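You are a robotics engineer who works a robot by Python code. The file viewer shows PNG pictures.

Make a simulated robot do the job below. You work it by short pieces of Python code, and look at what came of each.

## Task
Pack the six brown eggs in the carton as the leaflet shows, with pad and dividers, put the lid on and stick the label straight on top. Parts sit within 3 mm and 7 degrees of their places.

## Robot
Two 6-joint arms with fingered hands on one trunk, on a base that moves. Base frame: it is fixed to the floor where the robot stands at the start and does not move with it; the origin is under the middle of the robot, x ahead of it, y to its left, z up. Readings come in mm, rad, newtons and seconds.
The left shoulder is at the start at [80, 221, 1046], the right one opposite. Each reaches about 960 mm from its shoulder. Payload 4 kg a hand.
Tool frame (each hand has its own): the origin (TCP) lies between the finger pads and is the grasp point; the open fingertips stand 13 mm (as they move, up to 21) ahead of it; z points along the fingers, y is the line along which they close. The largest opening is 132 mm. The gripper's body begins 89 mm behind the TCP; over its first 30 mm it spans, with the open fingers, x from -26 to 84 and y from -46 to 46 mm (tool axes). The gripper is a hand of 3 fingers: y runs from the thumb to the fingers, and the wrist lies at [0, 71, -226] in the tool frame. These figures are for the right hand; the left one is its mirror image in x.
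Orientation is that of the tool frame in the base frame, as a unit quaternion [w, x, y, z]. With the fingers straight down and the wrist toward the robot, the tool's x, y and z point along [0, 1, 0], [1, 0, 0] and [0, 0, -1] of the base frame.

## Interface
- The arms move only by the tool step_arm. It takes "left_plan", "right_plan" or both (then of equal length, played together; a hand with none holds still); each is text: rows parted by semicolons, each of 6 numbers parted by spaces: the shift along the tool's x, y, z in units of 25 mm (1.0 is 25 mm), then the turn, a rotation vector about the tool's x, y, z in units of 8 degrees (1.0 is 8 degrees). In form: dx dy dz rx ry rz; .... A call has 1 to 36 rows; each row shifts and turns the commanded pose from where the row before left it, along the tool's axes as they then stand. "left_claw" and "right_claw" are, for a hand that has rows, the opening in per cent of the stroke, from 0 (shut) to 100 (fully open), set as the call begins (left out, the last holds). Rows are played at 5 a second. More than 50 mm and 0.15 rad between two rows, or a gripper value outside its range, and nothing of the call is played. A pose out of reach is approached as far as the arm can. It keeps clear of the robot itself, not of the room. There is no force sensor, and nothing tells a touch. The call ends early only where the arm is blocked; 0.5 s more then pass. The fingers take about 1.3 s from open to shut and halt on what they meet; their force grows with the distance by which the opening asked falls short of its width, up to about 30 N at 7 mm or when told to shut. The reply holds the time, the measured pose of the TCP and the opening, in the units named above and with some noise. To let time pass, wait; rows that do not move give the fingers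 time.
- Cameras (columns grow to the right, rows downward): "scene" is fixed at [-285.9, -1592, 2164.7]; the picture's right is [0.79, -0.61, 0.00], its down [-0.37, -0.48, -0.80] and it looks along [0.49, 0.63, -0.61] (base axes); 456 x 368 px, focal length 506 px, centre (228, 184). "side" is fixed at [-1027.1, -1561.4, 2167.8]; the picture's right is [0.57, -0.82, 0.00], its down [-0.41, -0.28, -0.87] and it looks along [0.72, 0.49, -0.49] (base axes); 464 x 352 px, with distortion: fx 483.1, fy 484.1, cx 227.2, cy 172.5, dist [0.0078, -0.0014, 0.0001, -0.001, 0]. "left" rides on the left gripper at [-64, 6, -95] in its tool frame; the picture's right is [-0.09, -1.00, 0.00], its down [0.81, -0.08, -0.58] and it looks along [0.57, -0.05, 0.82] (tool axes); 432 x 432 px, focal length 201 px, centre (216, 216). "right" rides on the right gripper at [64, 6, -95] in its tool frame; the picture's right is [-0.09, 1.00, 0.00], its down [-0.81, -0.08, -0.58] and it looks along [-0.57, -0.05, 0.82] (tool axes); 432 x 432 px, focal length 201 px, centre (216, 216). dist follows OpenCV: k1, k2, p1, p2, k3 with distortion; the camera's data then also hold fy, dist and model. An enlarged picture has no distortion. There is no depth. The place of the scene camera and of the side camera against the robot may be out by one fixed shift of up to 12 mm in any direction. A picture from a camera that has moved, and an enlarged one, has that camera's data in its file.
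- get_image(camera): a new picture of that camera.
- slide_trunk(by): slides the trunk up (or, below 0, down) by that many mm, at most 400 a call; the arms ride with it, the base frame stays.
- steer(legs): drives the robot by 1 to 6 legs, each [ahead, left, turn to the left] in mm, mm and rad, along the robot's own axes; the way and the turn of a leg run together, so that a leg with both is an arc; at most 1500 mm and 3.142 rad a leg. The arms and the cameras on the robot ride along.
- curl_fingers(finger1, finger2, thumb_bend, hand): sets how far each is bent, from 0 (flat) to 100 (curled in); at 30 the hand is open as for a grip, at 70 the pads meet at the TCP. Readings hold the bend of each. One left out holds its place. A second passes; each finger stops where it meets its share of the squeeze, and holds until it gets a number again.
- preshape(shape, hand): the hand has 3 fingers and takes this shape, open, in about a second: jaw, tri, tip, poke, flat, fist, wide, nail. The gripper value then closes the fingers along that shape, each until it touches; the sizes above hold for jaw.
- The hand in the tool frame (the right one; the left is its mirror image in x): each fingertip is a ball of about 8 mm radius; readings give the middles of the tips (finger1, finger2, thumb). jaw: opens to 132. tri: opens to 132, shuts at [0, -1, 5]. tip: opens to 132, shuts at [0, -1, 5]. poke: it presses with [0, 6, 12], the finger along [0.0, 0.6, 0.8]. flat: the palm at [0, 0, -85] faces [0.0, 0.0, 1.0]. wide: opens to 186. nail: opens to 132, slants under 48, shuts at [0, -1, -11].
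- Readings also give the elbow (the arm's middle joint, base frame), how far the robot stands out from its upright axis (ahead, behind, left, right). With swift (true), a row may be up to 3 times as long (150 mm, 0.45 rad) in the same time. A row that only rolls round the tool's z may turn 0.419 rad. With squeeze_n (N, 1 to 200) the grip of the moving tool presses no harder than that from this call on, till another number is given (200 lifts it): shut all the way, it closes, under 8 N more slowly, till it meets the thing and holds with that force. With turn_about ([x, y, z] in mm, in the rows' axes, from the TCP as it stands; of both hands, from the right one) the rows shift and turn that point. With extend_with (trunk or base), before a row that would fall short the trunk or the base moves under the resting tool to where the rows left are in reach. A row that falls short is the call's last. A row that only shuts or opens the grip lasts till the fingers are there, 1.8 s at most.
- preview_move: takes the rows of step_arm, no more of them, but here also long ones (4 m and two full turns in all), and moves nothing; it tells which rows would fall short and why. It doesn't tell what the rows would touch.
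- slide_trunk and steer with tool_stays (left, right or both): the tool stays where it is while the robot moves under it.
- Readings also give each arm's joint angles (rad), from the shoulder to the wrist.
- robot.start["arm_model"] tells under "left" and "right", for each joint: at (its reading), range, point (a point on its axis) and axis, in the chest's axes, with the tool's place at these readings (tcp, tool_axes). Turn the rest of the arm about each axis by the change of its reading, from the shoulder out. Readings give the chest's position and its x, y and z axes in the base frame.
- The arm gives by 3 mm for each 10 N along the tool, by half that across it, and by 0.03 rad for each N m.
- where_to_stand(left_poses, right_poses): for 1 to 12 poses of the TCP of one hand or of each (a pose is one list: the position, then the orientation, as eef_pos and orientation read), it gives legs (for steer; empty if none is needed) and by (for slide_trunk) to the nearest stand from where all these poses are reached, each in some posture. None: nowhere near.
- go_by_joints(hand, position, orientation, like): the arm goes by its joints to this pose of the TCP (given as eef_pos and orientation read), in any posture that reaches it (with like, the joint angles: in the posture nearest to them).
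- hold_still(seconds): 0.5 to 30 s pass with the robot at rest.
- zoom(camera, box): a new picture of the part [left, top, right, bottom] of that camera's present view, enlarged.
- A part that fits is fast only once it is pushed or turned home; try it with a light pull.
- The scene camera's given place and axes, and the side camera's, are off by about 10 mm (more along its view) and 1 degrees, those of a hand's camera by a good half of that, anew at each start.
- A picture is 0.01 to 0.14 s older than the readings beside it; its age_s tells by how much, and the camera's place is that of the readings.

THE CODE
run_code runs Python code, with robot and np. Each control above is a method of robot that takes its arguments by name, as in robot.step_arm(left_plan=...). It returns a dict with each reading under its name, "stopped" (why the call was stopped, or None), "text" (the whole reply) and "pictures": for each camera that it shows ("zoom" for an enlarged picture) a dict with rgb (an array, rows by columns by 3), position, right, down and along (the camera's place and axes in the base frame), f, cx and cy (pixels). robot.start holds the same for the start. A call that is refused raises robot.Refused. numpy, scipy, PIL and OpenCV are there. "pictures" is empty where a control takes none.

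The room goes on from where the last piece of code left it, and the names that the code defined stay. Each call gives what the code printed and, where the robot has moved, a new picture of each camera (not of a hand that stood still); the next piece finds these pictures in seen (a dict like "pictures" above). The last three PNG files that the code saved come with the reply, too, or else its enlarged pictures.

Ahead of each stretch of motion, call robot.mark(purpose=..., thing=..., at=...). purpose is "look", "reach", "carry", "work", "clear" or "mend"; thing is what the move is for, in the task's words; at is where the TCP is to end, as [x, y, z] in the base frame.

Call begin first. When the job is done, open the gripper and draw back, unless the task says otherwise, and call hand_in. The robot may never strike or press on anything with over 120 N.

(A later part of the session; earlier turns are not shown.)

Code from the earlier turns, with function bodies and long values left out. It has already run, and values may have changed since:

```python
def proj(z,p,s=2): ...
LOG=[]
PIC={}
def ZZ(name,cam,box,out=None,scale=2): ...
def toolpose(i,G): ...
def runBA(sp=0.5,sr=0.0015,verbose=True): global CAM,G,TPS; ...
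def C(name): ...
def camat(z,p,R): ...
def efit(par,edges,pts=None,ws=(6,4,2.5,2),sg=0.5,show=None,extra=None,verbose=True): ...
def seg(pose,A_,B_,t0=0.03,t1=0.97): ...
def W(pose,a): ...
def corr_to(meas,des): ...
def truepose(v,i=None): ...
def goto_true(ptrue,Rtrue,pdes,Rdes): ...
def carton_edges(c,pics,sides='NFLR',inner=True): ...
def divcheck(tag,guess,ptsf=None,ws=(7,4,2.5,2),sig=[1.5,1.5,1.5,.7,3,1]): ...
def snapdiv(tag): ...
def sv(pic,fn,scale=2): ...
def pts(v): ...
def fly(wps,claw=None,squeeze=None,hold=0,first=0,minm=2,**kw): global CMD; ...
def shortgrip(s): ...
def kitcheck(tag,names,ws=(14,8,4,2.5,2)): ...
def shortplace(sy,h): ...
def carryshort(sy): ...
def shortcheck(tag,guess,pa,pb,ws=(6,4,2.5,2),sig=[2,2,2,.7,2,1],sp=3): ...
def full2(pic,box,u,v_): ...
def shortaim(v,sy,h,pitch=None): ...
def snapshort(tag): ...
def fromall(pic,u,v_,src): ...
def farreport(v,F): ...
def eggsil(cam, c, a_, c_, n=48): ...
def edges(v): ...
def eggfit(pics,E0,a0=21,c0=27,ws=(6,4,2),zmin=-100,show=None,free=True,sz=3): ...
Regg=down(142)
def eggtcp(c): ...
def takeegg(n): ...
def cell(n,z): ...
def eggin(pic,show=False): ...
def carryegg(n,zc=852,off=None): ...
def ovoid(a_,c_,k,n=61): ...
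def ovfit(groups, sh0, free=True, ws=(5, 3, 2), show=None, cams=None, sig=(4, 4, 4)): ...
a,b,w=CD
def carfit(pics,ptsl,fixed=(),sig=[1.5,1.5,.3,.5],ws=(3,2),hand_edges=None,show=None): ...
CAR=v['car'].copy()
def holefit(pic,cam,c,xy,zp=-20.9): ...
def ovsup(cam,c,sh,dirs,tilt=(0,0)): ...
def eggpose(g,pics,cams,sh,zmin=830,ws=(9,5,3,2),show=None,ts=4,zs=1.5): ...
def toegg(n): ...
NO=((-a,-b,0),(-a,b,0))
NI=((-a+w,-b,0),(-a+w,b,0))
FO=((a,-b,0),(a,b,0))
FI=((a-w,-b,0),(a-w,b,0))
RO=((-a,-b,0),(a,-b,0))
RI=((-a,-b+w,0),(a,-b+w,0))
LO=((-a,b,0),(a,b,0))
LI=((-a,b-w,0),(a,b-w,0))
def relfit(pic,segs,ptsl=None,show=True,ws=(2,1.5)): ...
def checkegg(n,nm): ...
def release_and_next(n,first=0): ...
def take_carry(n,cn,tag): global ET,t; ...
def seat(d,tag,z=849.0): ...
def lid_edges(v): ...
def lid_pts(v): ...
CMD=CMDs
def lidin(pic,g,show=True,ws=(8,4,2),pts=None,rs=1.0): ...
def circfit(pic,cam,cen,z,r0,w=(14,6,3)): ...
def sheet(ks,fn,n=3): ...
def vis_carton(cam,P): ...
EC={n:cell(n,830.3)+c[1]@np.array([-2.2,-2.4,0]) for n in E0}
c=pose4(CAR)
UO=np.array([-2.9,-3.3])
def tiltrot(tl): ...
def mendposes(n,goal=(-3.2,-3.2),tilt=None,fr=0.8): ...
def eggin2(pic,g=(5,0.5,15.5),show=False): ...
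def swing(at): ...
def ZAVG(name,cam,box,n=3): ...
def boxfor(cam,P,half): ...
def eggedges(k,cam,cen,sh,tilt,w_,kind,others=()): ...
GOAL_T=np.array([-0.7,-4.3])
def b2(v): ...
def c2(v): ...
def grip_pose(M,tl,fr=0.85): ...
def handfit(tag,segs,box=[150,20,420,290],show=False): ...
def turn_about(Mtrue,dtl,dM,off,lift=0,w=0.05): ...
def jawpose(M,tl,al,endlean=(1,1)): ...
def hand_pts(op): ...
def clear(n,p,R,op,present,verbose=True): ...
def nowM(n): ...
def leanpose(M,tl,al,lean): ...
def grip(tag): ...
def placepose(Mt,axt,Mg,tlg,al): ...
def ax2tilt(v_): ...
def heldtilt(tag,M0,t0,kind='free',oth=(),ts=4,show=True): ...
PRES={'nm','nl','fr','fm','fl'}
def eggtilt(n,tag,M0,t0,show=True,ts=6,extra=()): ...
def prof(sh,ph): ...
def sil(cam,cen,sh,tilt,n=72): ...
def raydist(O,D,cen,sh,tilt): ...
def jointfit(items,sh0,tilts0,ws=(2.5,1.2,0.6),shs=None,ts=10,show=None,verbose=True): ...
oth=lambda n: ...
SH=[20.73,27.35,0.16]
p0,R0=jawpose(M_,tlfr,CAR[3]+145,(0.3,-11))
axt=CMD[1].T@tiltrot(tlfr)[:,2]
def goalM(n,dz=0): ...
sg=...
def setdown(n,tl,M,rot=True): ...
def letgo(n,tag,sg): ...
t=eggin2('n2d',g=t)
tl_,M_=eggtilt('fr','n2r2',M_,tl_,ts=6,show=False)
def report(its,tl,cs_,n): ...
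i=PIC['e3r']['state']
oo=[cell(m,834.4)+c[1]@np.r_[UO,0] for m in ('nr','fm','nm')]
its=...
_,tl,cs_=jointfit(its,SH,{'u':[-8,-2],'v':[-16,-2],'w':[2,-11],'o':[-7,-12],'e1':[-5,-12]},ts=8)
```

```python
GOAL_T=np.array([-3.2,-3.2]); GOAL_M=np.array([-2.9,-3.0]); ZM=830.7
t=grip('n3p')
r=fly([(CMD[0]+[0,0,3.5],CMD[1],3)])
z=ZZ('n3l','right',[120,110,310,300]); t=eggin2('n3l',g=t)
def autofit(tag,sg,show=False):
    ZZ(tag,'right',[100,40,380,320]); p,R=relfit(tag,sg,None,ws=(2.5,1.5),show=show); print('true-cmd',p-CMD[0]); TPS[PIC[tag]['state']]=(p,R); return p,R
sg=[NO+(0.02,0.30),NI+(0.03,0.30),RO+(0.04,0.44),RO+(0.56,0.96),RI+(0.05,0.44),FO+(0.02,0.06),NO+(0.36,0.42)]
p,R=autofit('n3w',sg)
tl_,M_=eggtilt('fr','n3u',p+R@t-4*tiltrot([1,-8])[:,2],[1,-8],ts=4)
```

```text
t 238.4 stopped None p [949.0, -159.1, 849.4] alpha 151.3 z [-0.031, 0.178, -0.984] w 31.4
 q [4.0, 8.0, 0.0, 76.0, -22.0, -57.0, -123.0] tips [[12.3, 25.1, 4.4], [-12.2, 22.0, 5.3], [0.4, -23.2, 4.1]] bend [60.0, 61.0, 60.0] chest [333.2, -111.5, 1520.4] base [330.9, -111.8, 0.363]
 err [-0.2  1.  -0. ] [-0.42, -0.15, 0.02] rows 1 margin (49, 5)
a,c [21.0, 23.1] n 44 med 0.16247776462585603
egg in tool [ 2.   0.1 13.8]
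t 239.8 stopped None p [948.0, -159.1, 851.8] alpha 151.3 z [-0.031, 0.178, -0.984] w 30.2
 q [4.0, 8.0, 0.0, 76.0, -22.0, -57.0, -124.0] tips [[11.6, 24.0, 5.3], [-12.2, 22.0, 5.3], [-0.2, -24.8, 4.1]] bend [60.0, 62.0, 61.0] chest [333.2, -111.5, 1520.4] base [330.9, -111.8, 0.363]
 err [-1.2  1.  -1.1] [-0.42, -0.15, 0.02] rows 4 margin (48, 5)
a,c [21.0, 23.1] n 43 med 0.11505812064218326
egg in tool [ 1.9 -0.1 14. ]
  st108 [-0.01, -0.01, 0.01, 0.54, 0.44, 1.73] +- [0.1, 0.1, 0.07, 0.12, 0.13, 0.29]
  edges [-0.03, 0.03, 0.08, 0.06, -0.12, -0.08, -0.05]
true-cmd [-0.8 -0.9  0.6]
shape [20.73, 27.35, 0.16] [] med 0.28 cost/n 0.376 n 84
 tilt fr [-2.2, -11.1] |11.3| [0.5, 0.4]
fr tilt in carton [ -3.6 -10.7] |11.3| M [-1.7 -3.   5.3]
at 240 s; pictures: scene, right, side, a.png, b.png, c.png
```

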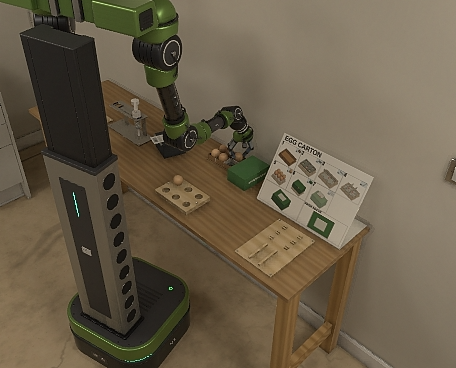

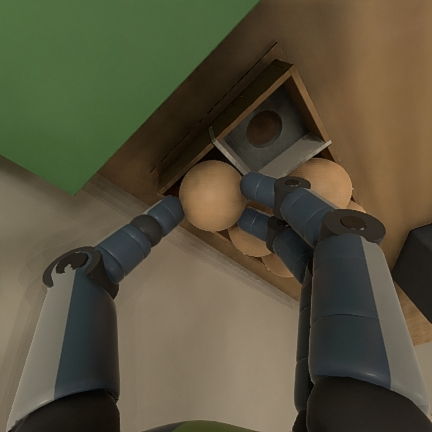

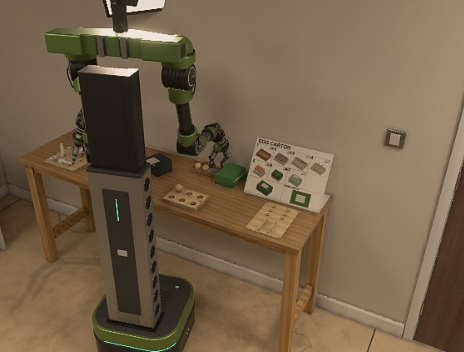

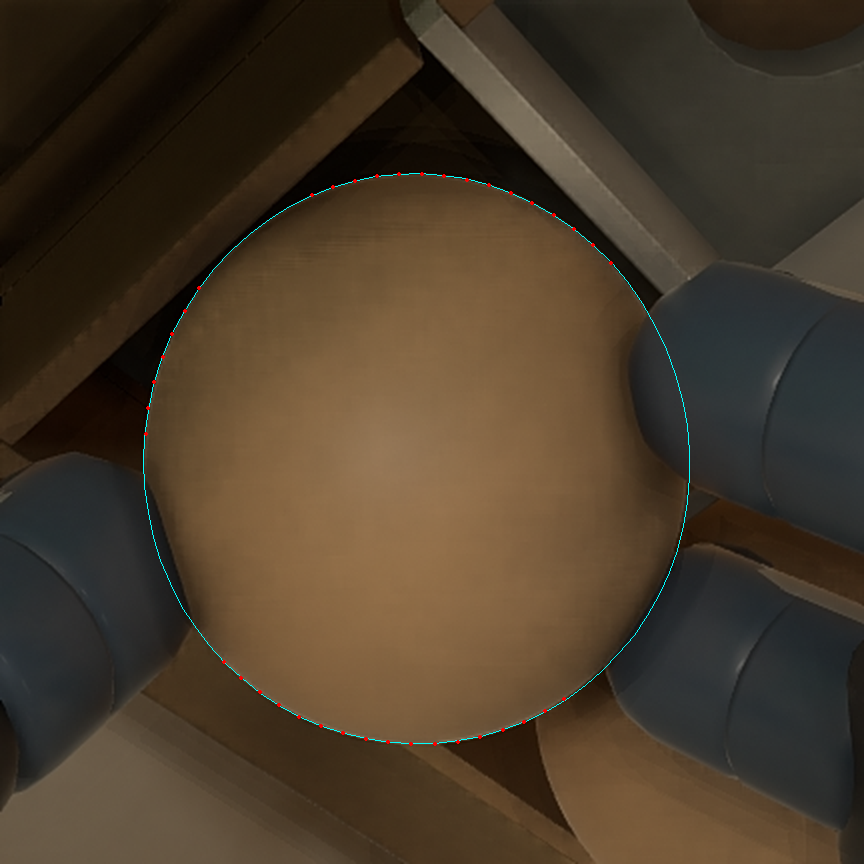

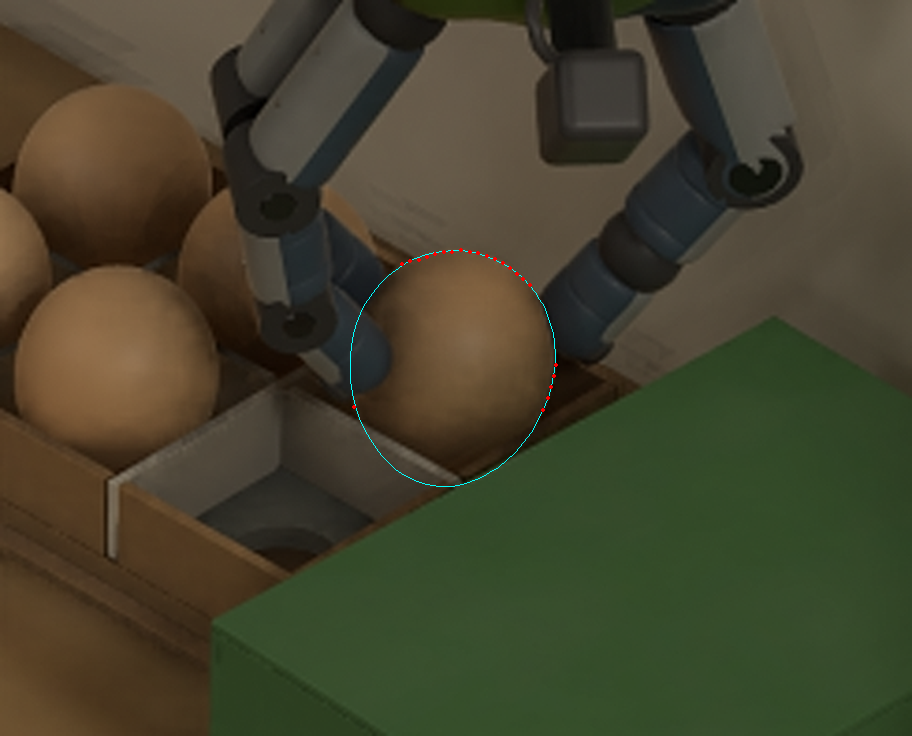

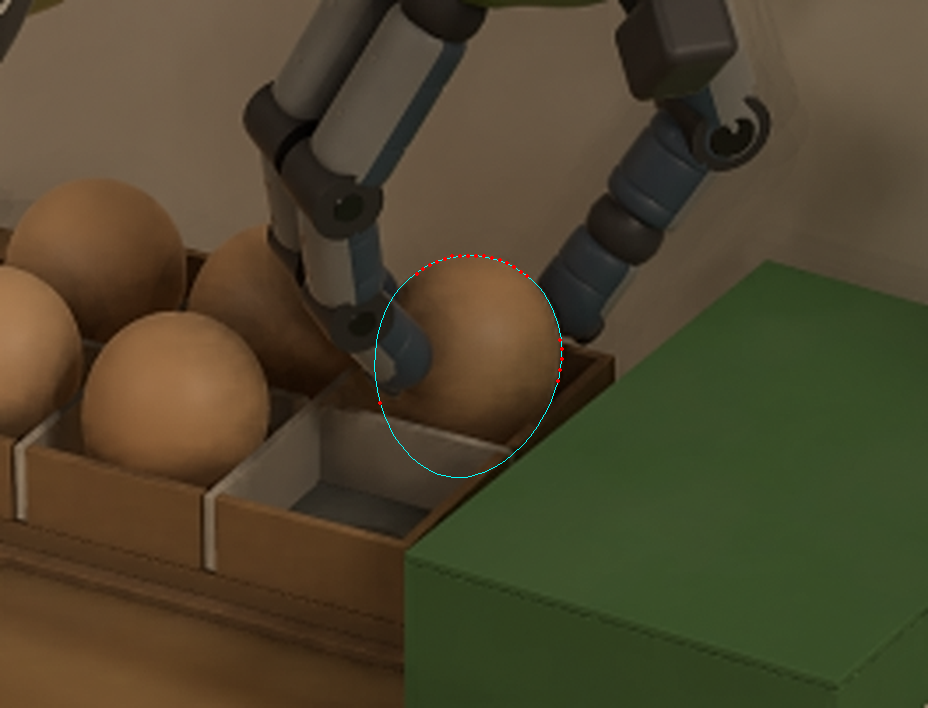

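```python
def settle(n,tl,M,dz=-0.2):
    dM=goalM(n,dz)-M; dt=b2(GOAL_T)-tl
    off=TPS[len(LOG)-1][0]-CMD[0]; Mc=M-off; c0,R0=CMD[0].copy(),CMD[1].copy(); Q=tiltrot(dt)
    pe=Mc+Q@(c0-Mc)+dM; h=min(3.5,-dM[2])
    return fly([(pe+[0,0,h]+c[1]@np.array([.3,.3,0]),Q@R0,8),(pe,Q@R0,3)],w=0.07)
r=settle('fr',tl_,cell('fr',834.6)+c[1]@np.array([-1.5,-2.6,0]))
z=ZZ('n3d','right',[120,110,310,300]); t=eggin2('n3d',g=t)
p,R=autofit('n3w2',sg)
tl_,M_=eggtilt('fr','n3v',p+R@t-4*tiltrot(b2(GOAL_T))[:,2],b2(GOAL_T),ts=4)
```

```text
t 241.2 stopped None p [946.9, -156.5, 849.3] alpha 150.9 z [-0.026, 0.052, -0.998] w 30.1
 q [0.0, 9.0, 0.0, 74.0, -31.0, -60.0, -119.0] tips [[11.6, 24.0, 5.3], [-12.2, 22.0, 5.3], [-0.2, -24.8, 4.1]] bend [60.0, 62.0, 61.0] chest [332.9, -111.4, 1520.5] base [330.9, -111.8, 0.363]
 err [-0.8  1.7  0.3] [-0.18, 0.16, 0.13] rows 6 margin (49, 5)
a,c [21.0, 23.1] n 42 med 0.10020302752233665
egg in tool [ 2.1 -0.1 13.1]
  st109 [-0.01, 0.01, -0.08, -0.08, -0.67, -0.64] +- [0.1, 0.1, 0.08, 0.21, 0.17, 0.71]
  edges [0.06, -0.03, 0.11, -0.05, 0.14, 0.5, -0.14]
true-cmd [-0.7 -0.6  0.2]
shape [20.73, 27.35, 0.16] [] med 0.32 cost/n 0.380 n 74
 tilt fr [-2.7, -4.3] |5.0| [0.6, 0.8]
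fr tilt in carton [-3.2 -3.9] |5.0| M [-2.8 -2.9  1. ]
at 241 s; pictures: scene, right, side, a.png, b.png, c.png
```

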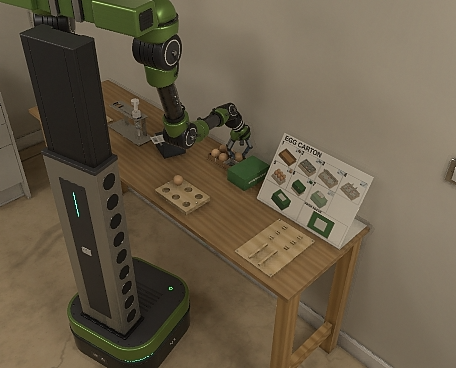

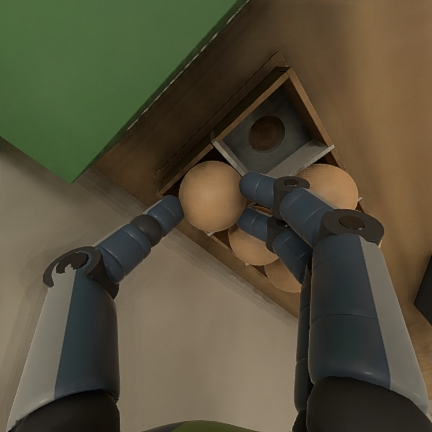

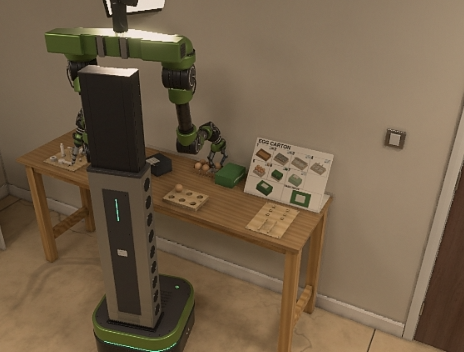

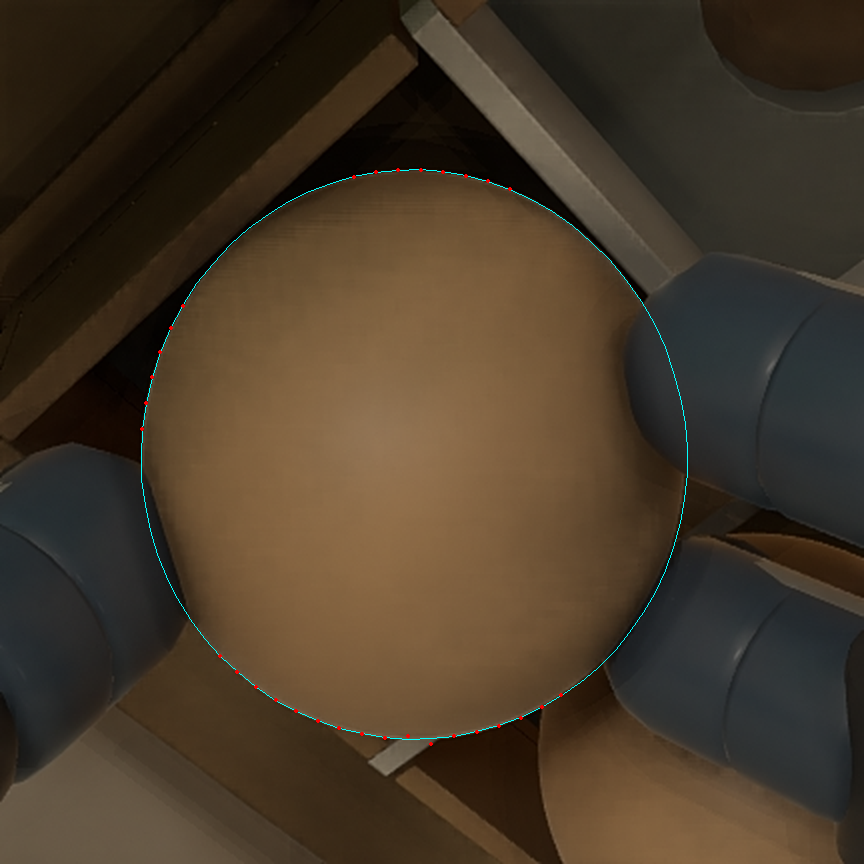

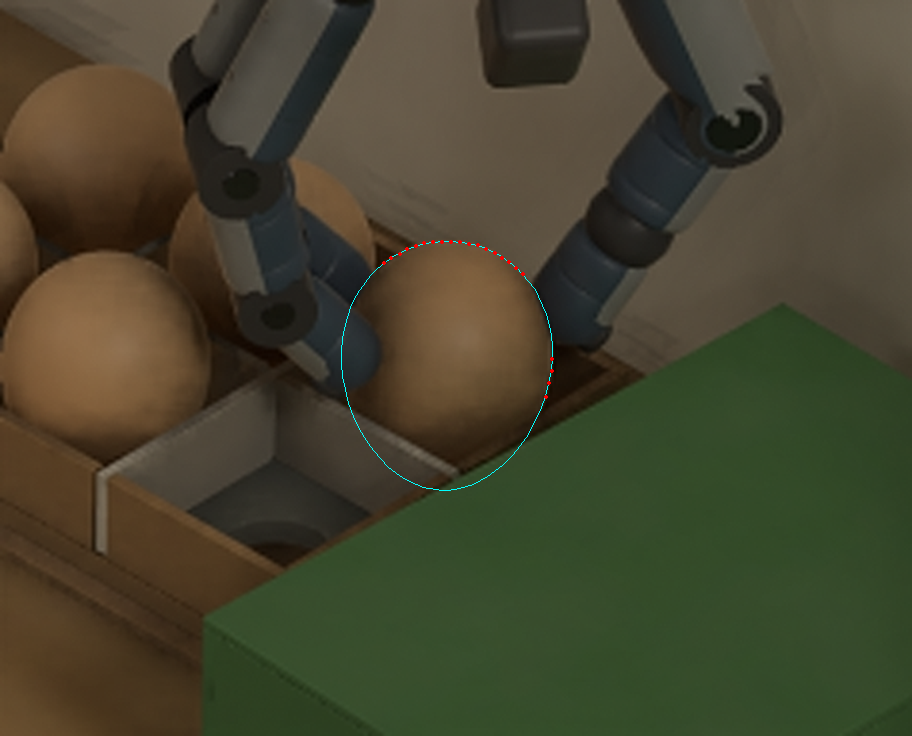

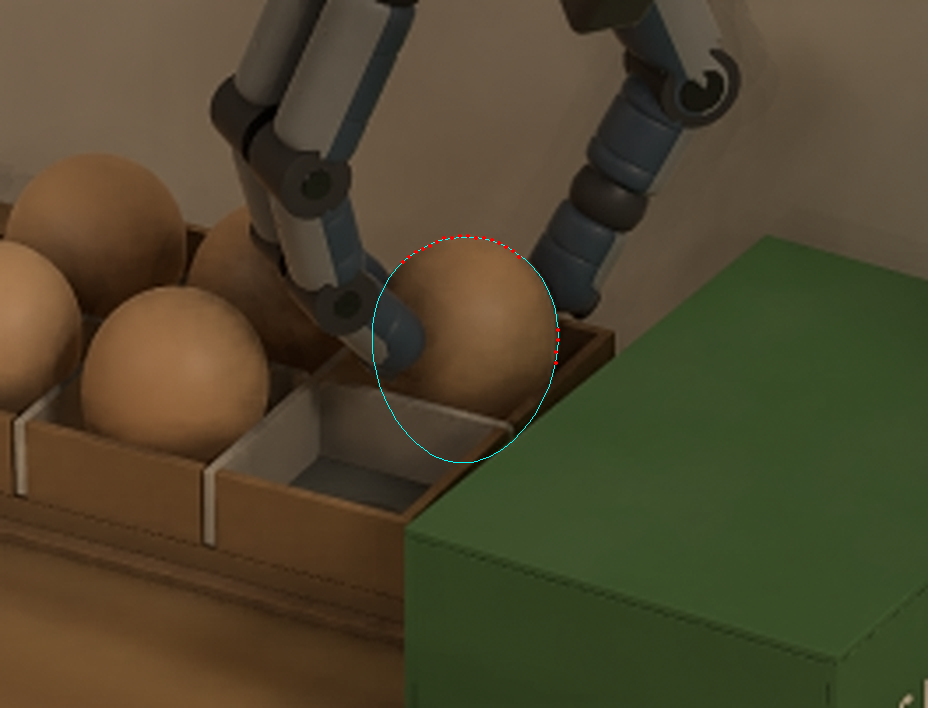

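```python
def letgo(n,tag,sg,show=True):
    r=fly([],claw=0,squeeze=2,hold=2)
    r=fly([],claw=30,hold=2)
    p,R=autofit(tag+'w',sg)
    return eggtilt(n,tag,goalM(n),b2(GOAL_T),ts=6,show=show)
tl_,M_=letgo('fr','n3r',sg)
```

```text
t 242.1 stopped None p [946.7, -156.6, 848.9] alpha 150.9 z [-0.026, 0.052, -0.998] w 30.9
 q [0.0, 9.0, 0.0, 74.0, -31.0, -60.0, -119.0] tips [[11.6, 24.0, 5.3], [-12.2, 22.0, 5.3], [-0.2, -24.8, 4.1]] bend [60.0, 61.0, 60.0] chest [332.9, -111.3, 1520.4] base [330.9, -111.8, 0.363]
 err [-1.   1.6 -0.1] [-0.18, 0.16, 0.13] rows 2 margin (53, 5)
t 243.3 stopped None p [947.4, -157.6, 848.3] alpha 150.9 z [-0.027, 0.049, -0.998] w 38.6
 q [0.0, 9.0, 0.0, 74.0, -31.0, -60.0, -119.0] tips [[12.2, 28.0, 4.8], [-12.2, 26.2, 4.4], [-0.1, -27.9, 3.4]] bend [58.0, 59.0, 58.0] chest [333.0, -111.3, 1520.4] base [330.8, -111.8, 0.363]
 err [-0.3  0.6 -0.7] [-0.34, 0.2, 0.13] rows 2 margin (53, 5)
  st111 [-0.01, -0.01, -0.01, -1.04, 0.27, 0.61] +- [0.1, 0.1, 0.07, 0.11, 0.1, 0.3]
  edges [0.01, 0.01, 0.11, 0.04, -0.14, -0.08, -0.13]
true-cmd [-1.  -0.4  0.7]
shape [20.73, 27.35, 0.16] [] med 0.43 cost/n 0.463 n 97
 tilt fr [-2.2, -5.6] |6.0| [0.4, 0.5]
fr tilt in carton [-2.9 -5.2] |6.0| M [-2.2 -2.6  1.8]
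at 243 s; pictures: scene, right, side, a.png, b.png, c.png
```

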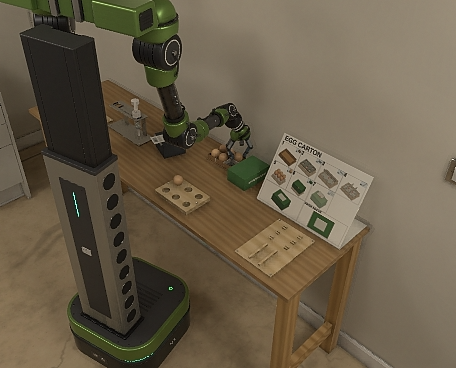

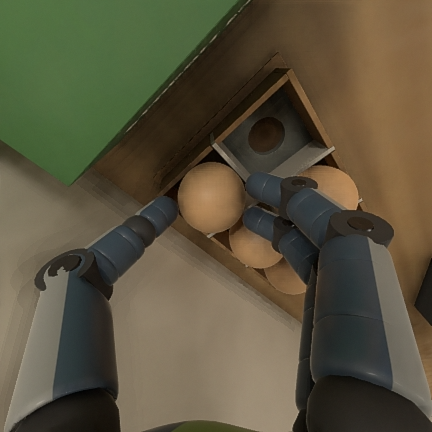

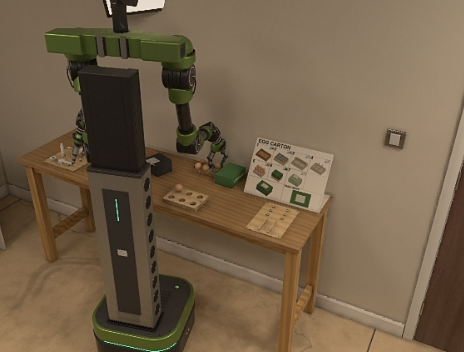

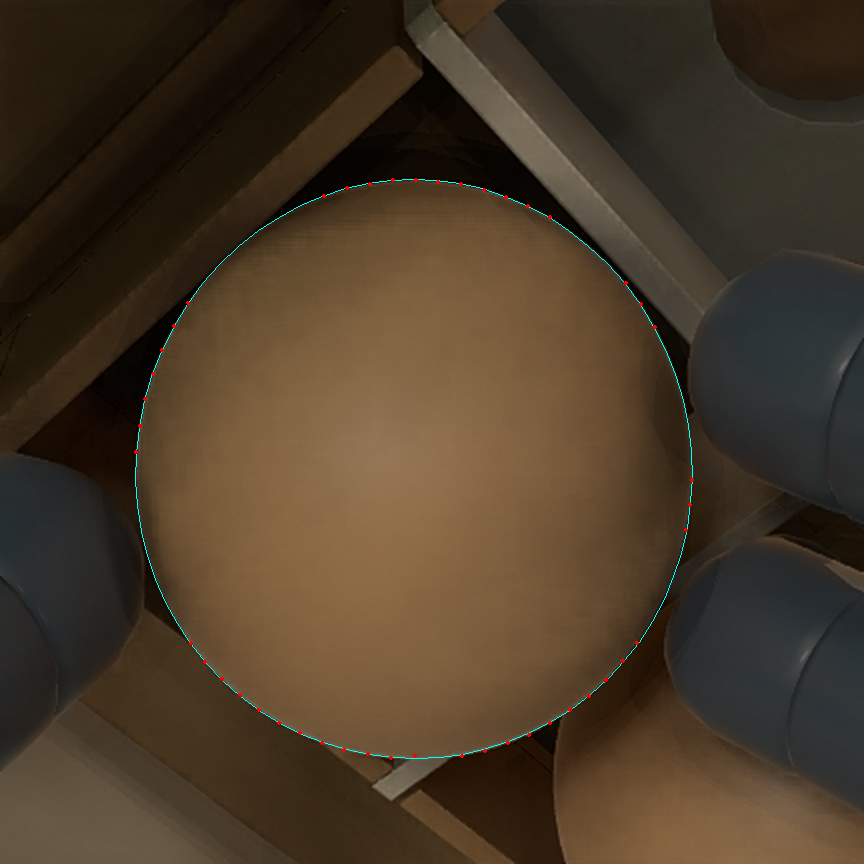

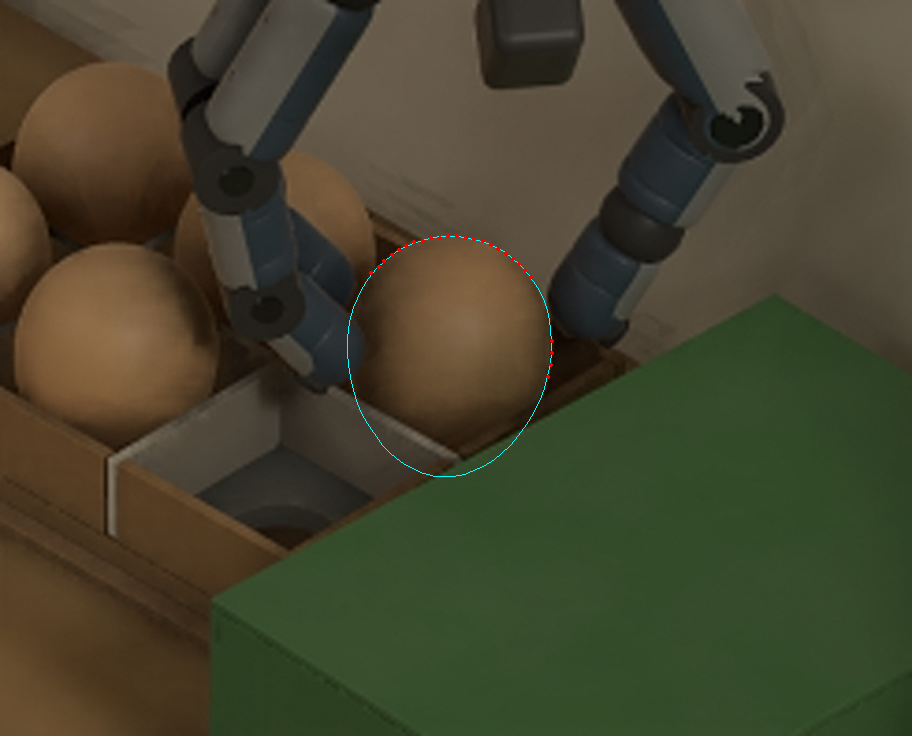

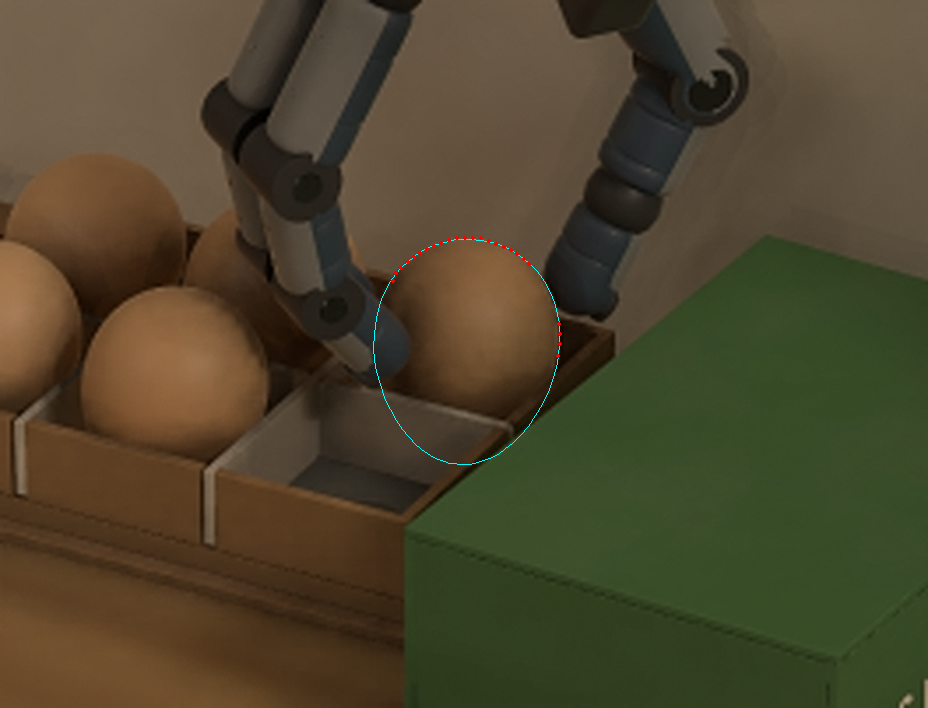

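```python
GOAL_T=np.array([-2.9,-2.3]); OFFC=np.array([1.0,0.3,0]); UT3=np.array([-0.4,0.3,14.6])
TL={'nm':np.array([-6.2,-13.2]),'fm':np.array([-8.4,-12.2]),'nl':np.array([-6.0,-13.0]),'fl':np.array([-7.6,-11.8])}
def goto_egg(n,al,lean,pres,rise=27):
    p0,R0=leanpose(nowM(n),TL[n],CAR[3]+al,lean); clear(n,p0,R0,40,pres)
    robot.mark(purpose='mend',thing='brown egg',at=[round(float(x),1) for x in p0])
    c0,Rc=CMD[0].copy(),CMD[1].copy()
    r=fly([(c0+[0,0,8],Rc,8),(c0+[0,0,rise+4],Rc,16),(p0+[0,0,rise+5],R0,22),(p0+[0,0,8],R0,14),(p0,R0,6)],claw=31,ease=1.6)
    ZZ('g'+n,'right',[120,110,310,300]); t=eggin2('g'+n,g=UT3,show=True); return t
t=goto_egg('nm',146,(-6,-7),['nl','fr','fm','fl'])
PRES={'nm','nl','fr','fm','fl'}
TPS[len(LOG)-1]=(CMD[0]-OFFC,CMD[1].copy())
_=eggtilt('fr','n3chk',goalM('fr'),b2(np.array([-3,-5.])),ts=6,show=False)
```

```text
{'f1': (np.float64(25.2), 'nl'), 'rim': (np.float64(4.8), 'f1'), 'm': (np.float64(26.8), 'nl'), 'f2': (np.float64(2.1), 'nl'), 'th': (np.float64(3.5), 'fm'), 'wall': (np.float64(58.6), '')}
t 245.9 stopped None p [890.8, -120.1, 848.3] alpha 153.1 z [0.083, 0.131, -0.988] w 40.0
 q [-7.0, -1.0, 0.0, 85.0, -34.0, -56.0, -110.0] tips [[13.0, 29.1, 5.3], [-12.8, 27.8, 5.5], [-0.1, -27.9, 3.4]] bend [58.0, 57.0, 58.0] chest [332.6, -111.4, 1520.4] base [330.9, -111.8, 0.363]
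 err [-0.7  0.1 -0.3] [-0.17, 0.28, -0.48] rows 11 margin (51, 5)
a,c [21.0, 23.1] n 48 med 0.12808977304552494
egg in tool [-1.4  0.6 15. ]
shape [20.73, 27.35, 0.16] [] med 0.51 cost/n 0.556 n 132
 tilt fr [-0.6, -5.0] |5.1| [0.6, 0.3]
fr tilt in carton [-1.2 -4.9] |5.1| M [-1.7 -1.4  0.6]
at 246 s; pictures: scene, right, side, a.png
```

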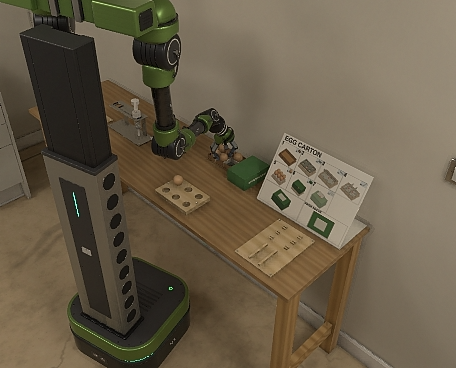

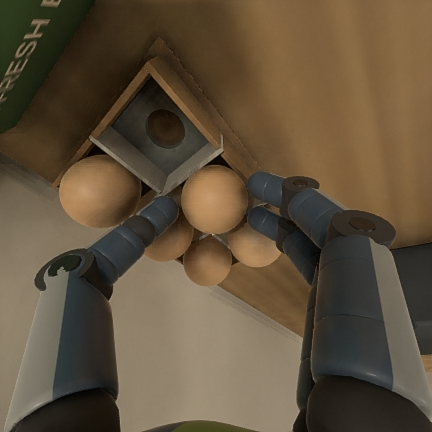

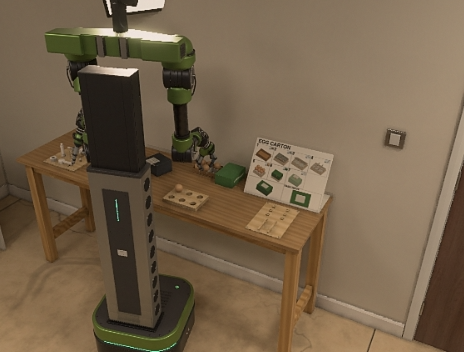

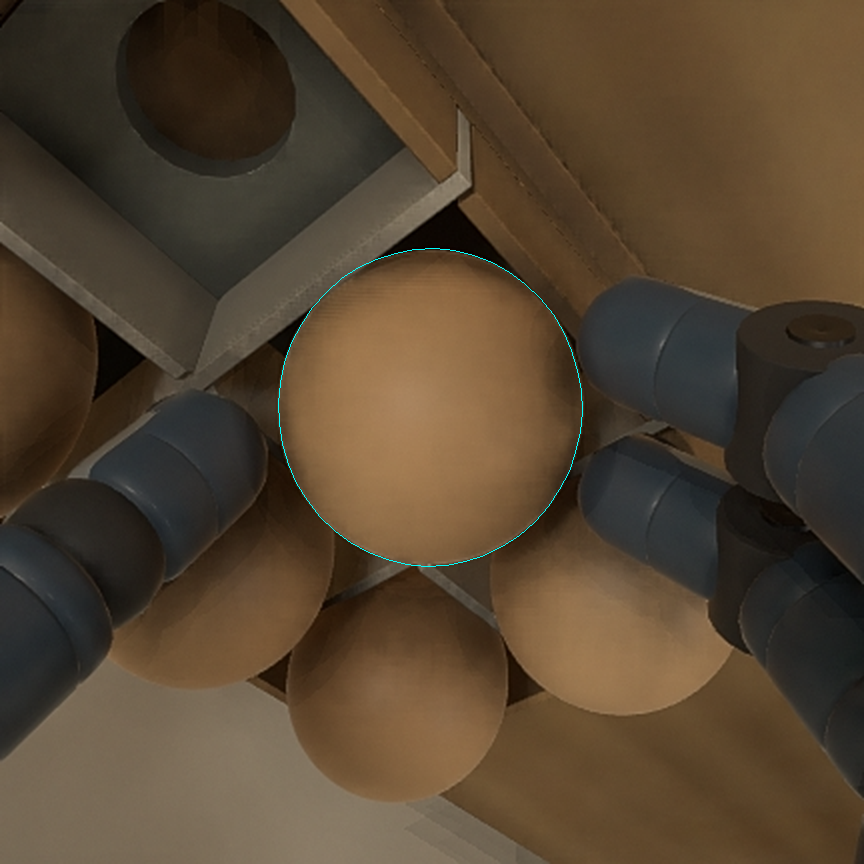

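```python
def shift_egg(n,to,al,tag,hover=22):
    global axt
    t=grip(tag+'p'); axt=CMD[1].T@tiltrot(TL[n])[:,2]; Mt=t-4.2*axt
    p1,R1=placepose(Mt,axt,goalM(to),b2(GOAL_T),CAR[3]+al); print('end lean',c2(ax2tilt(-R1[:,2]))); clear(to,p1,R1,39,[m for m in PRES if m not in (n,to)])
    c0,Rc=CMD[0].copy(),CMD[1].copy(); aw=c[1]@np.array([1.2,1.2,0])
    r=fly([(c0+aw+[0,0,8],Rc,7),(c0+aw+[0,0,38],Rc,16),(p1+aw+[0,0,39],R1,20),(p1+aw+[0,0,hover],R1,12)],ease=1.6)
    ZZ(tag+'c','right',[120,110,310,300]); return eggin2(tag+'c',g=t)
t=shift_egg('nm','nr',136,'n4')
PRES={'nl','fr','fm','fl'}
z=ZZ('n4w','right',[100,40,380,320],'a.png')
print(proj(C('n4w'),np.array([W(c,x) for x in [(-a,-b,0),(0,-b,0),(-a,-24.2,0)]])))
```

```text
t 247.0 stopped None p [890.9, -120.0, 848.2] alpha 153.3 z [0.086, 0.13, -0.988] w 31.1
 q [-7.0, -1.0, 0.0, 85.0, -34.0, -56.0, -110.0] tips [[12.1, 23.4, 5.2], [-12.5, 24.1, 4.7], [-0.3, -24.0, 4.2]] bend [61.0, 60.0, 61.0] chest [332.8, -111.4, 1520.4] base [330.9, -111.8, 0.363]
 err [-0.6  0.2 -0.4] [-0.21, 0.11, -0.24] rows 1 margin (59, 4)
a,c [21.0, 23.1] n 43 med 0.0510349249914525
egg in tool [-1.6  0.5 15.2]
end lean [-0.1  2.5]
    {'f1': (np.float64(49.7), 'fr'), 'rim': (np.float64(5.0), 'f2'), 'm': (np.float64(43.4), 'nl'), 'f2': (np.float64(35.6), 'fm'), 'th': (np.float64(8.2), 'fr'), 'wall': (np.float64(59.9), '')}
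t 249.2 stopped None p [897.3, -163.9, 871.3] alpha 143.5 z [0.006, -0.046, -0.999] w 31.1
 q [-6.0, 3.0, 0.0, 85.0, -40.0, -72.0, -110.0] tips [[10.8, 23.0, 5.3], [-12.5, 24.1, 4.7], [-0.3, -24.0, 4.2]] bend [61.0, 60.0, 60.0] chest [332.8, -111.4, 1520.4] base [330.9, -111.8, 0.363]
 err [-2.1  1.3 -0.9] [-0.17, 0.11, -0.05] rows 9 margin (42, 4)
a,c [21.0, 23.1] n 40 med 0.058024385213443386
egg in tool [-0.8  0.6 14.2]
[[349.4 286.5]
 [219.3 447.5]
 [508.8 432.8]]
at 249 s; pictures: scene, right, side, a.png
```

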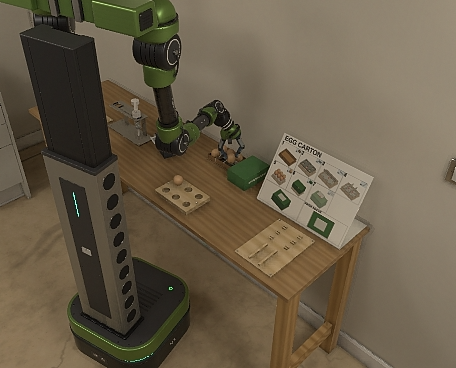

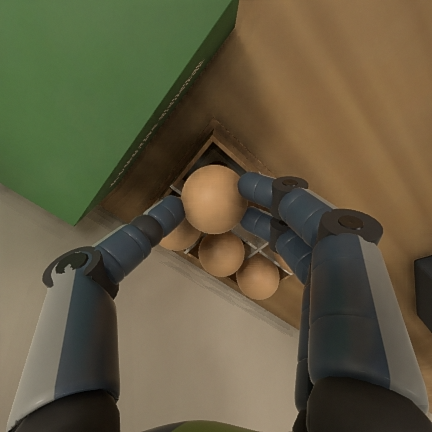

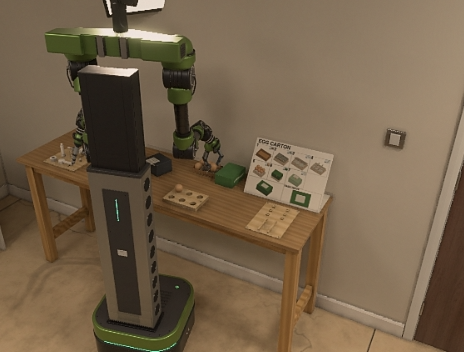

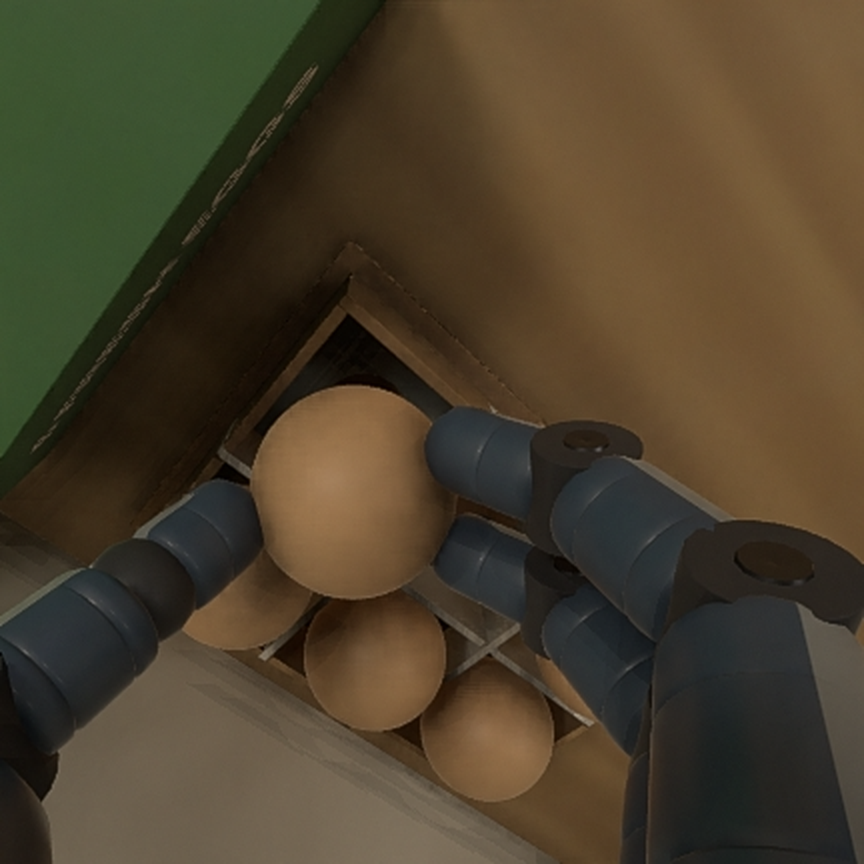

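```python
def vissegs(pic,held=None):
    i=PIC[pic]['state']; p_,R_=CMD[0]-OFFC,CMD[1]; cam=camat(PIC[pic],p_,R_); op=LOG[i]['right_gripper_width']
    occ=[(cell(m,833)+c[1]@np.r_[UO,0],24) for m in PRES]+[(p_+R_@np.array(tp),12.5) for _,tp in hand_pts(op)]
    y=op/2+8.2
    occ+=[(p_+R_@np.array([sx,yy*(1-f)+y0*f,-50-40*f]),15) for sx,yy,y0 in ((12.3,y+22,30),(-12.3,y+22,30),(0,-y-25,-30)) for f in (0.3,0.6,1)]
    if held is not None: occ+=[(p_+R_@held,23.5),(p_+R_@held-[0,0,12],19)]
    out=[]
    for E_,cuts in ((NO,(0.337,0.663)),(NI,(0.337,0.663)),(FO,(0.337,0.663)),(FI,(0.337,0.663)),(RO,(0.5,)),(RI,(0.5,)),(LO,(0.5,)),(LI,(0.5,))):
        A_,B_=W(c,E_[0]),W(c,E_[1]); L=np.linalg.norm(B_-A_); ts=np.arange(4,L-3.9,1.0)/L; ok=[]
        for t_ in ts:
            P=A_+(B_-A_)*t_; d=P-cam['position']; l=np.linalg.norm(d); d/=l; uv=proj(cam,P,1)
            g=min(abs(t_-k)*L for k in cuts)>3.5 and 5<uv[0]<427 and 5<uv[1]<427 and d@cam['along']>0.3
            if g:
                for o_,r_ in occ:
                    s_=(o_-cam['position'])@d
                    if np.linalg.norm(cam['position']+min(s_,l)*d-o_)<r_: g=False; break
            ok.append(g)
        j=0
        while j<len(ts):
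            if ok[j]:
                k=j
                while k+1<len(ts) and ok[k+1]: k+=1
                if k-j>=5: out.append(E_+(ts[j],ts[k]))
                j=k
            j+=1
    return out
def autofit(tag,held=None,show=False,box=[70,30,390,350]):
    ZZ(tag,'right',box); i=PIC[tag]['state']; sg=vissegs(tag,held); p0,R0=toolpose(i,G); best=None
    d0=np.r_[0,0,0,CMD[0]-OFFC-p0]
    def edges(v): return [(tag,)+seg(c,*s) for s in sg]
    v=efit({'st%d'%i:(d0,[.1,.1,.15,1.5,1.5,.6])},edges,None,ws=(2.2,1.6,1.3),show=[tag] if show else None)
    p,R=truepose(v,i); print('true-cmd',p-CMD[0]); TPS[i]=(p,R); return p,R
p,R=autofit('n4w',t,show=True)
def heldstate(n,tag,t,ts=3,show=False):
    p,R=TPS[len(LOG)-1]; return eggtilt(n,tag,p+R@(t-4.2*axt),ax2tilt(R@axt),ts=ts,show=show)
tl_,M_=heldstate('nr','n4u',t)
```

```text
st114 [0.01, -0.02, -0.01, 0.49, 0.17, 0.14] +- [0.1, 0.1, 0.13, 0.13, 0.11, 0.38]
  edges [-0.23, 0.33, -0.14, 0.06, -0.09, -0.03, 0.15, -0.15]
true-cmd [-1.3 -0.5  0.2]
shape [20.73, 27.35, 0.16] [] med 0.45 cost/n 0.390 n 144
 tilt nr [-4.6, -4.3] |6.3| [0.3, 0.3]
nr tilt in carton [-5.1 -3.7] |6.3| M [-2.3 -2.2 23.6]
at 249 s; pictures: a.png
```

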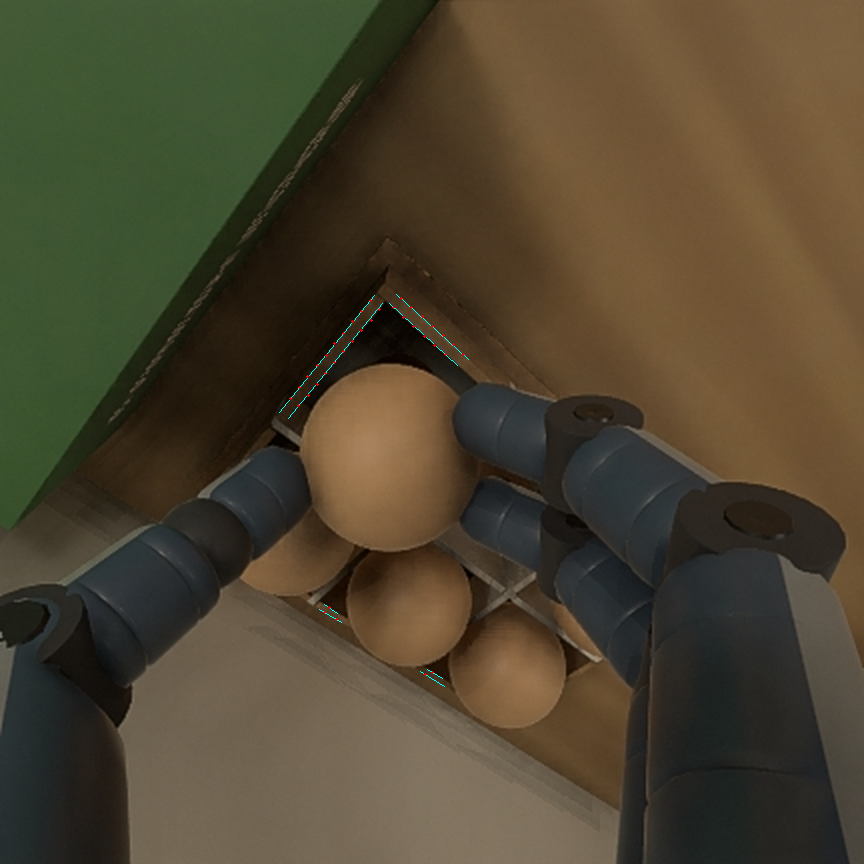

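```python
GOAL_M=np.array([-2.8,-2.9])
axt=TPS[len(LOG)-1][1].T@tiltrot(tl_)[:,2]
r=settle('nr',tl_,M_,dz=0.1)
z=ZZ('n4d','right',[120,110,310,300]); t=eggin2('n4d',g=t)
p,R=autofit('n4w2',t)
tl_,M_=heldstate('nr','n4v',t)
```

```text
t 250.8 stopped None p [899.0, -164.7, 849.5] alpha 143.4 z [-0.023, -0.074, -0.997] w 31.6
 q [-6.0, 5.0, 0.0, 79.0, -41.0, -71.0, -109.0] tips [[10.8, 23.0, 5.3], [-12.5, 24.1, 4.7], [-0.3, -24.0, 4.2]] bend [61.0, 60.0, 60.0] chest [332.6, -111.1, 1520.4] base [330.9, -111.8, 0.363]
 err [-0.6  0.7  0.1] [-0.09, -0.3, -0.18] rows 6 margin (44, 4)
a,c [21.0, 23.1] n 41 med 0.08083775097691033
egg in tool [-0.6  0.8 13.5]
  st115 [0.01, -0.02, 0.0, 0.03, 0.63, -0.21] +- [0.1, 0.1, 0.14, 0.13, 0.1, 0.35]
  edges [-0.12, 0.33, -0.09, -0.02, -0.08, 0.15, -0.38]
true-cmd [-0.4  0.   0.3]
shape [20.73, 27.35, 0.16] [] med 0.36 cost/n 0.319 n 80
 tilt nr [-4.6, -1.7] |4.9| [0.7, 0.8]
nr tilt in carton [-4.7 -1.1] |4.9| M [-1.8 -2.5  1.3]
at 251 s; pictures: scene, right, side, 712_zoom.png, 713_zoom.png, 714_zoom.png
```

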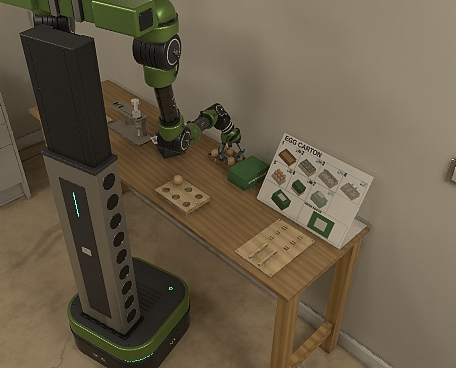

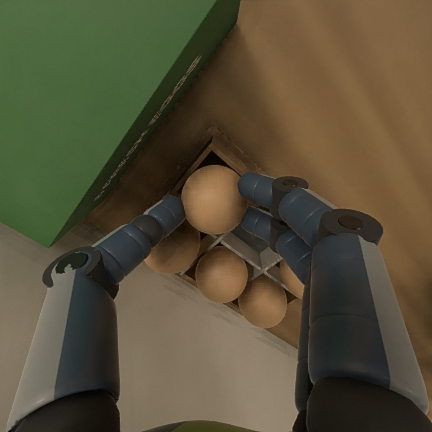

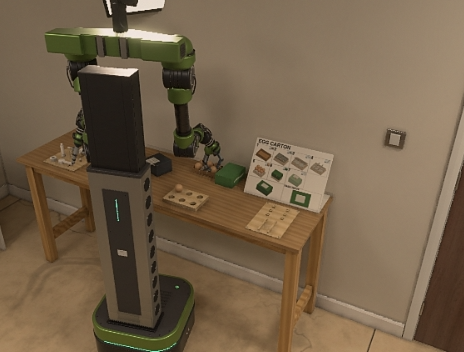

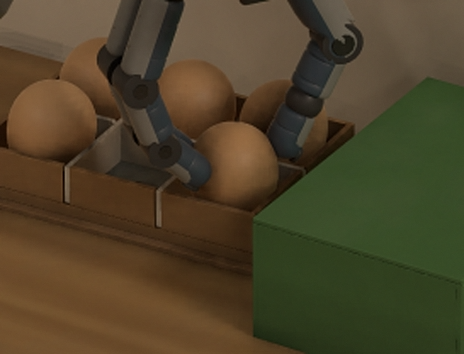

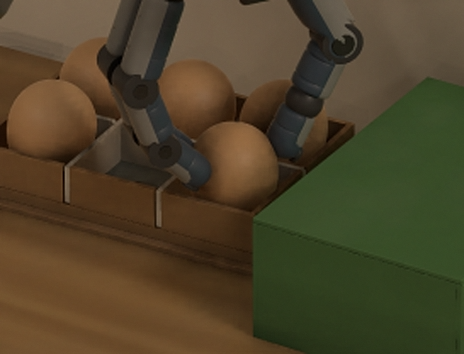

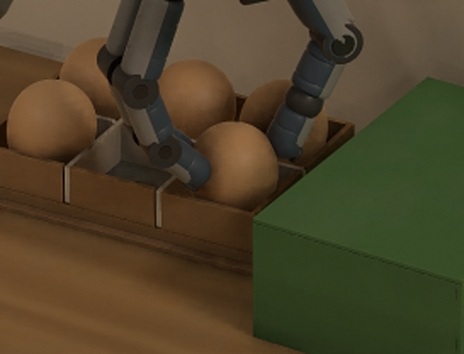

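```python
def nudge(M,dM,dt):
    off=TPS[len(LOG)-1][0]-CMD[0]; Mc=M-off; c0,R0=CMD[0].copy(),CMD[1].copy(); Q=tiltrot(b2(np.array(dt,float)))
    pe=Mc+Q@(c0-Mc)+c[1]@np.array(dM,float); return fly([(pe+[0,0,1.0],Q@R0,2),(pe,Q@R0,2)],ease=1.0)
def letgo(n,tag,show=False):
    r=fly([],claw=0,squeeze=2,hold=2)
    r=fly([],claw=30,hold=2); PRES.add(n)
    p,R=autofit(tag+'w')
    return eggtilt(n,tag,goalM(n),b2(GOAL_T),ts=6,show=show)
r=nudge(M_,(-0.9,-0.3,0.2),(1.0,-0.3))
tl_,M_=letgo('nr','n4r',True)
```

```text
t 251.5 stopped None p [898.3, -164.6, 851.1] alpha 143.6 z [-0.043, -0.075, -0.996] w 31.6
 q [-6.0, 5.0, 0.0, 78.0, -40.0, -72.0, -110.0] tips [[10.8, 23.0, 5.3], [-12.5, 24.1, 4.7], [-0.3, -24.0, 4.2]] bend [61.0, 60.0, 60.0] chest [333.0, -111.2, 1520.4] base [330.9, -111.8, 0.363]
 err [-0.8  1.3  1.5] [-0.31, -0.2, -0.07] rows 3 margin (44, 4)
t 252.4 stopped None p [898.2, -164.7, 851.5] alpha 143.6 z [-0.045, -0.074, -0.996] w 31.2
 q [-6.0, 5.0, 0.0, 78.0, -40.0, -72.0, -110.0] tips [[10.8, 23.0, 5.3], [-12.5, 24.1, 4.7], [-0.1, -25.5, 4.1]] bend [61.0, 60.0, 61.0] chest [333.0, -111.1, 1520.4] base [330.9, -111.8, 0.363]
 err [-0.9  1.2  1.9] [-0.26, -0.04, -0.07] rows 2 margin (44, 4)
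t 253.6 stopped None p [898.6, -165.4, 849.4] alpha 143.6 z [-0.045, -0.074, -0.996] w 39.2
 q [-6.0, 5.0, 0.0, 78.0, -40.0, -71.0, -110.0] tips [[12.5, 26.2, 4.9], [-11.7, 27.6, 7.1], [-0.5, -28.9, 4.0]] bend [58.0, 58.0, 58.0] chest [332.9, -111.3, 1520.4] base [330.8, -111.8, 0.363]
 err [-0.5  0.5 -0.2] [-0.26, -0.04, -0.07] rows 2 margin (44, 4)
  st118 [0.01, 0.0, -0.01, -0.1, -0.01, -0.51] +- [0.1, 0.1, 0.14, 0.13, 0.12, 0.33]
  edges [-0.18, 0.32, None, None, 0.02, 0.27, -0.19, -0.33, None, 0.07]
true-cmd [-0.9 -0.9  0. ]
shape [20.73, 27.35, 0.16] [] med 0.35 cost/n 0.362 n 109
 tilt nr [-4.3, -2.5] |5.0| [0.6, 0.8]
nr tilt in carton [-4.6 -1.9] |5.0| M [-2.5 -2.   0.9]
at 254 s; pictures: scene, right, side, a.png, b.png, c.png
```

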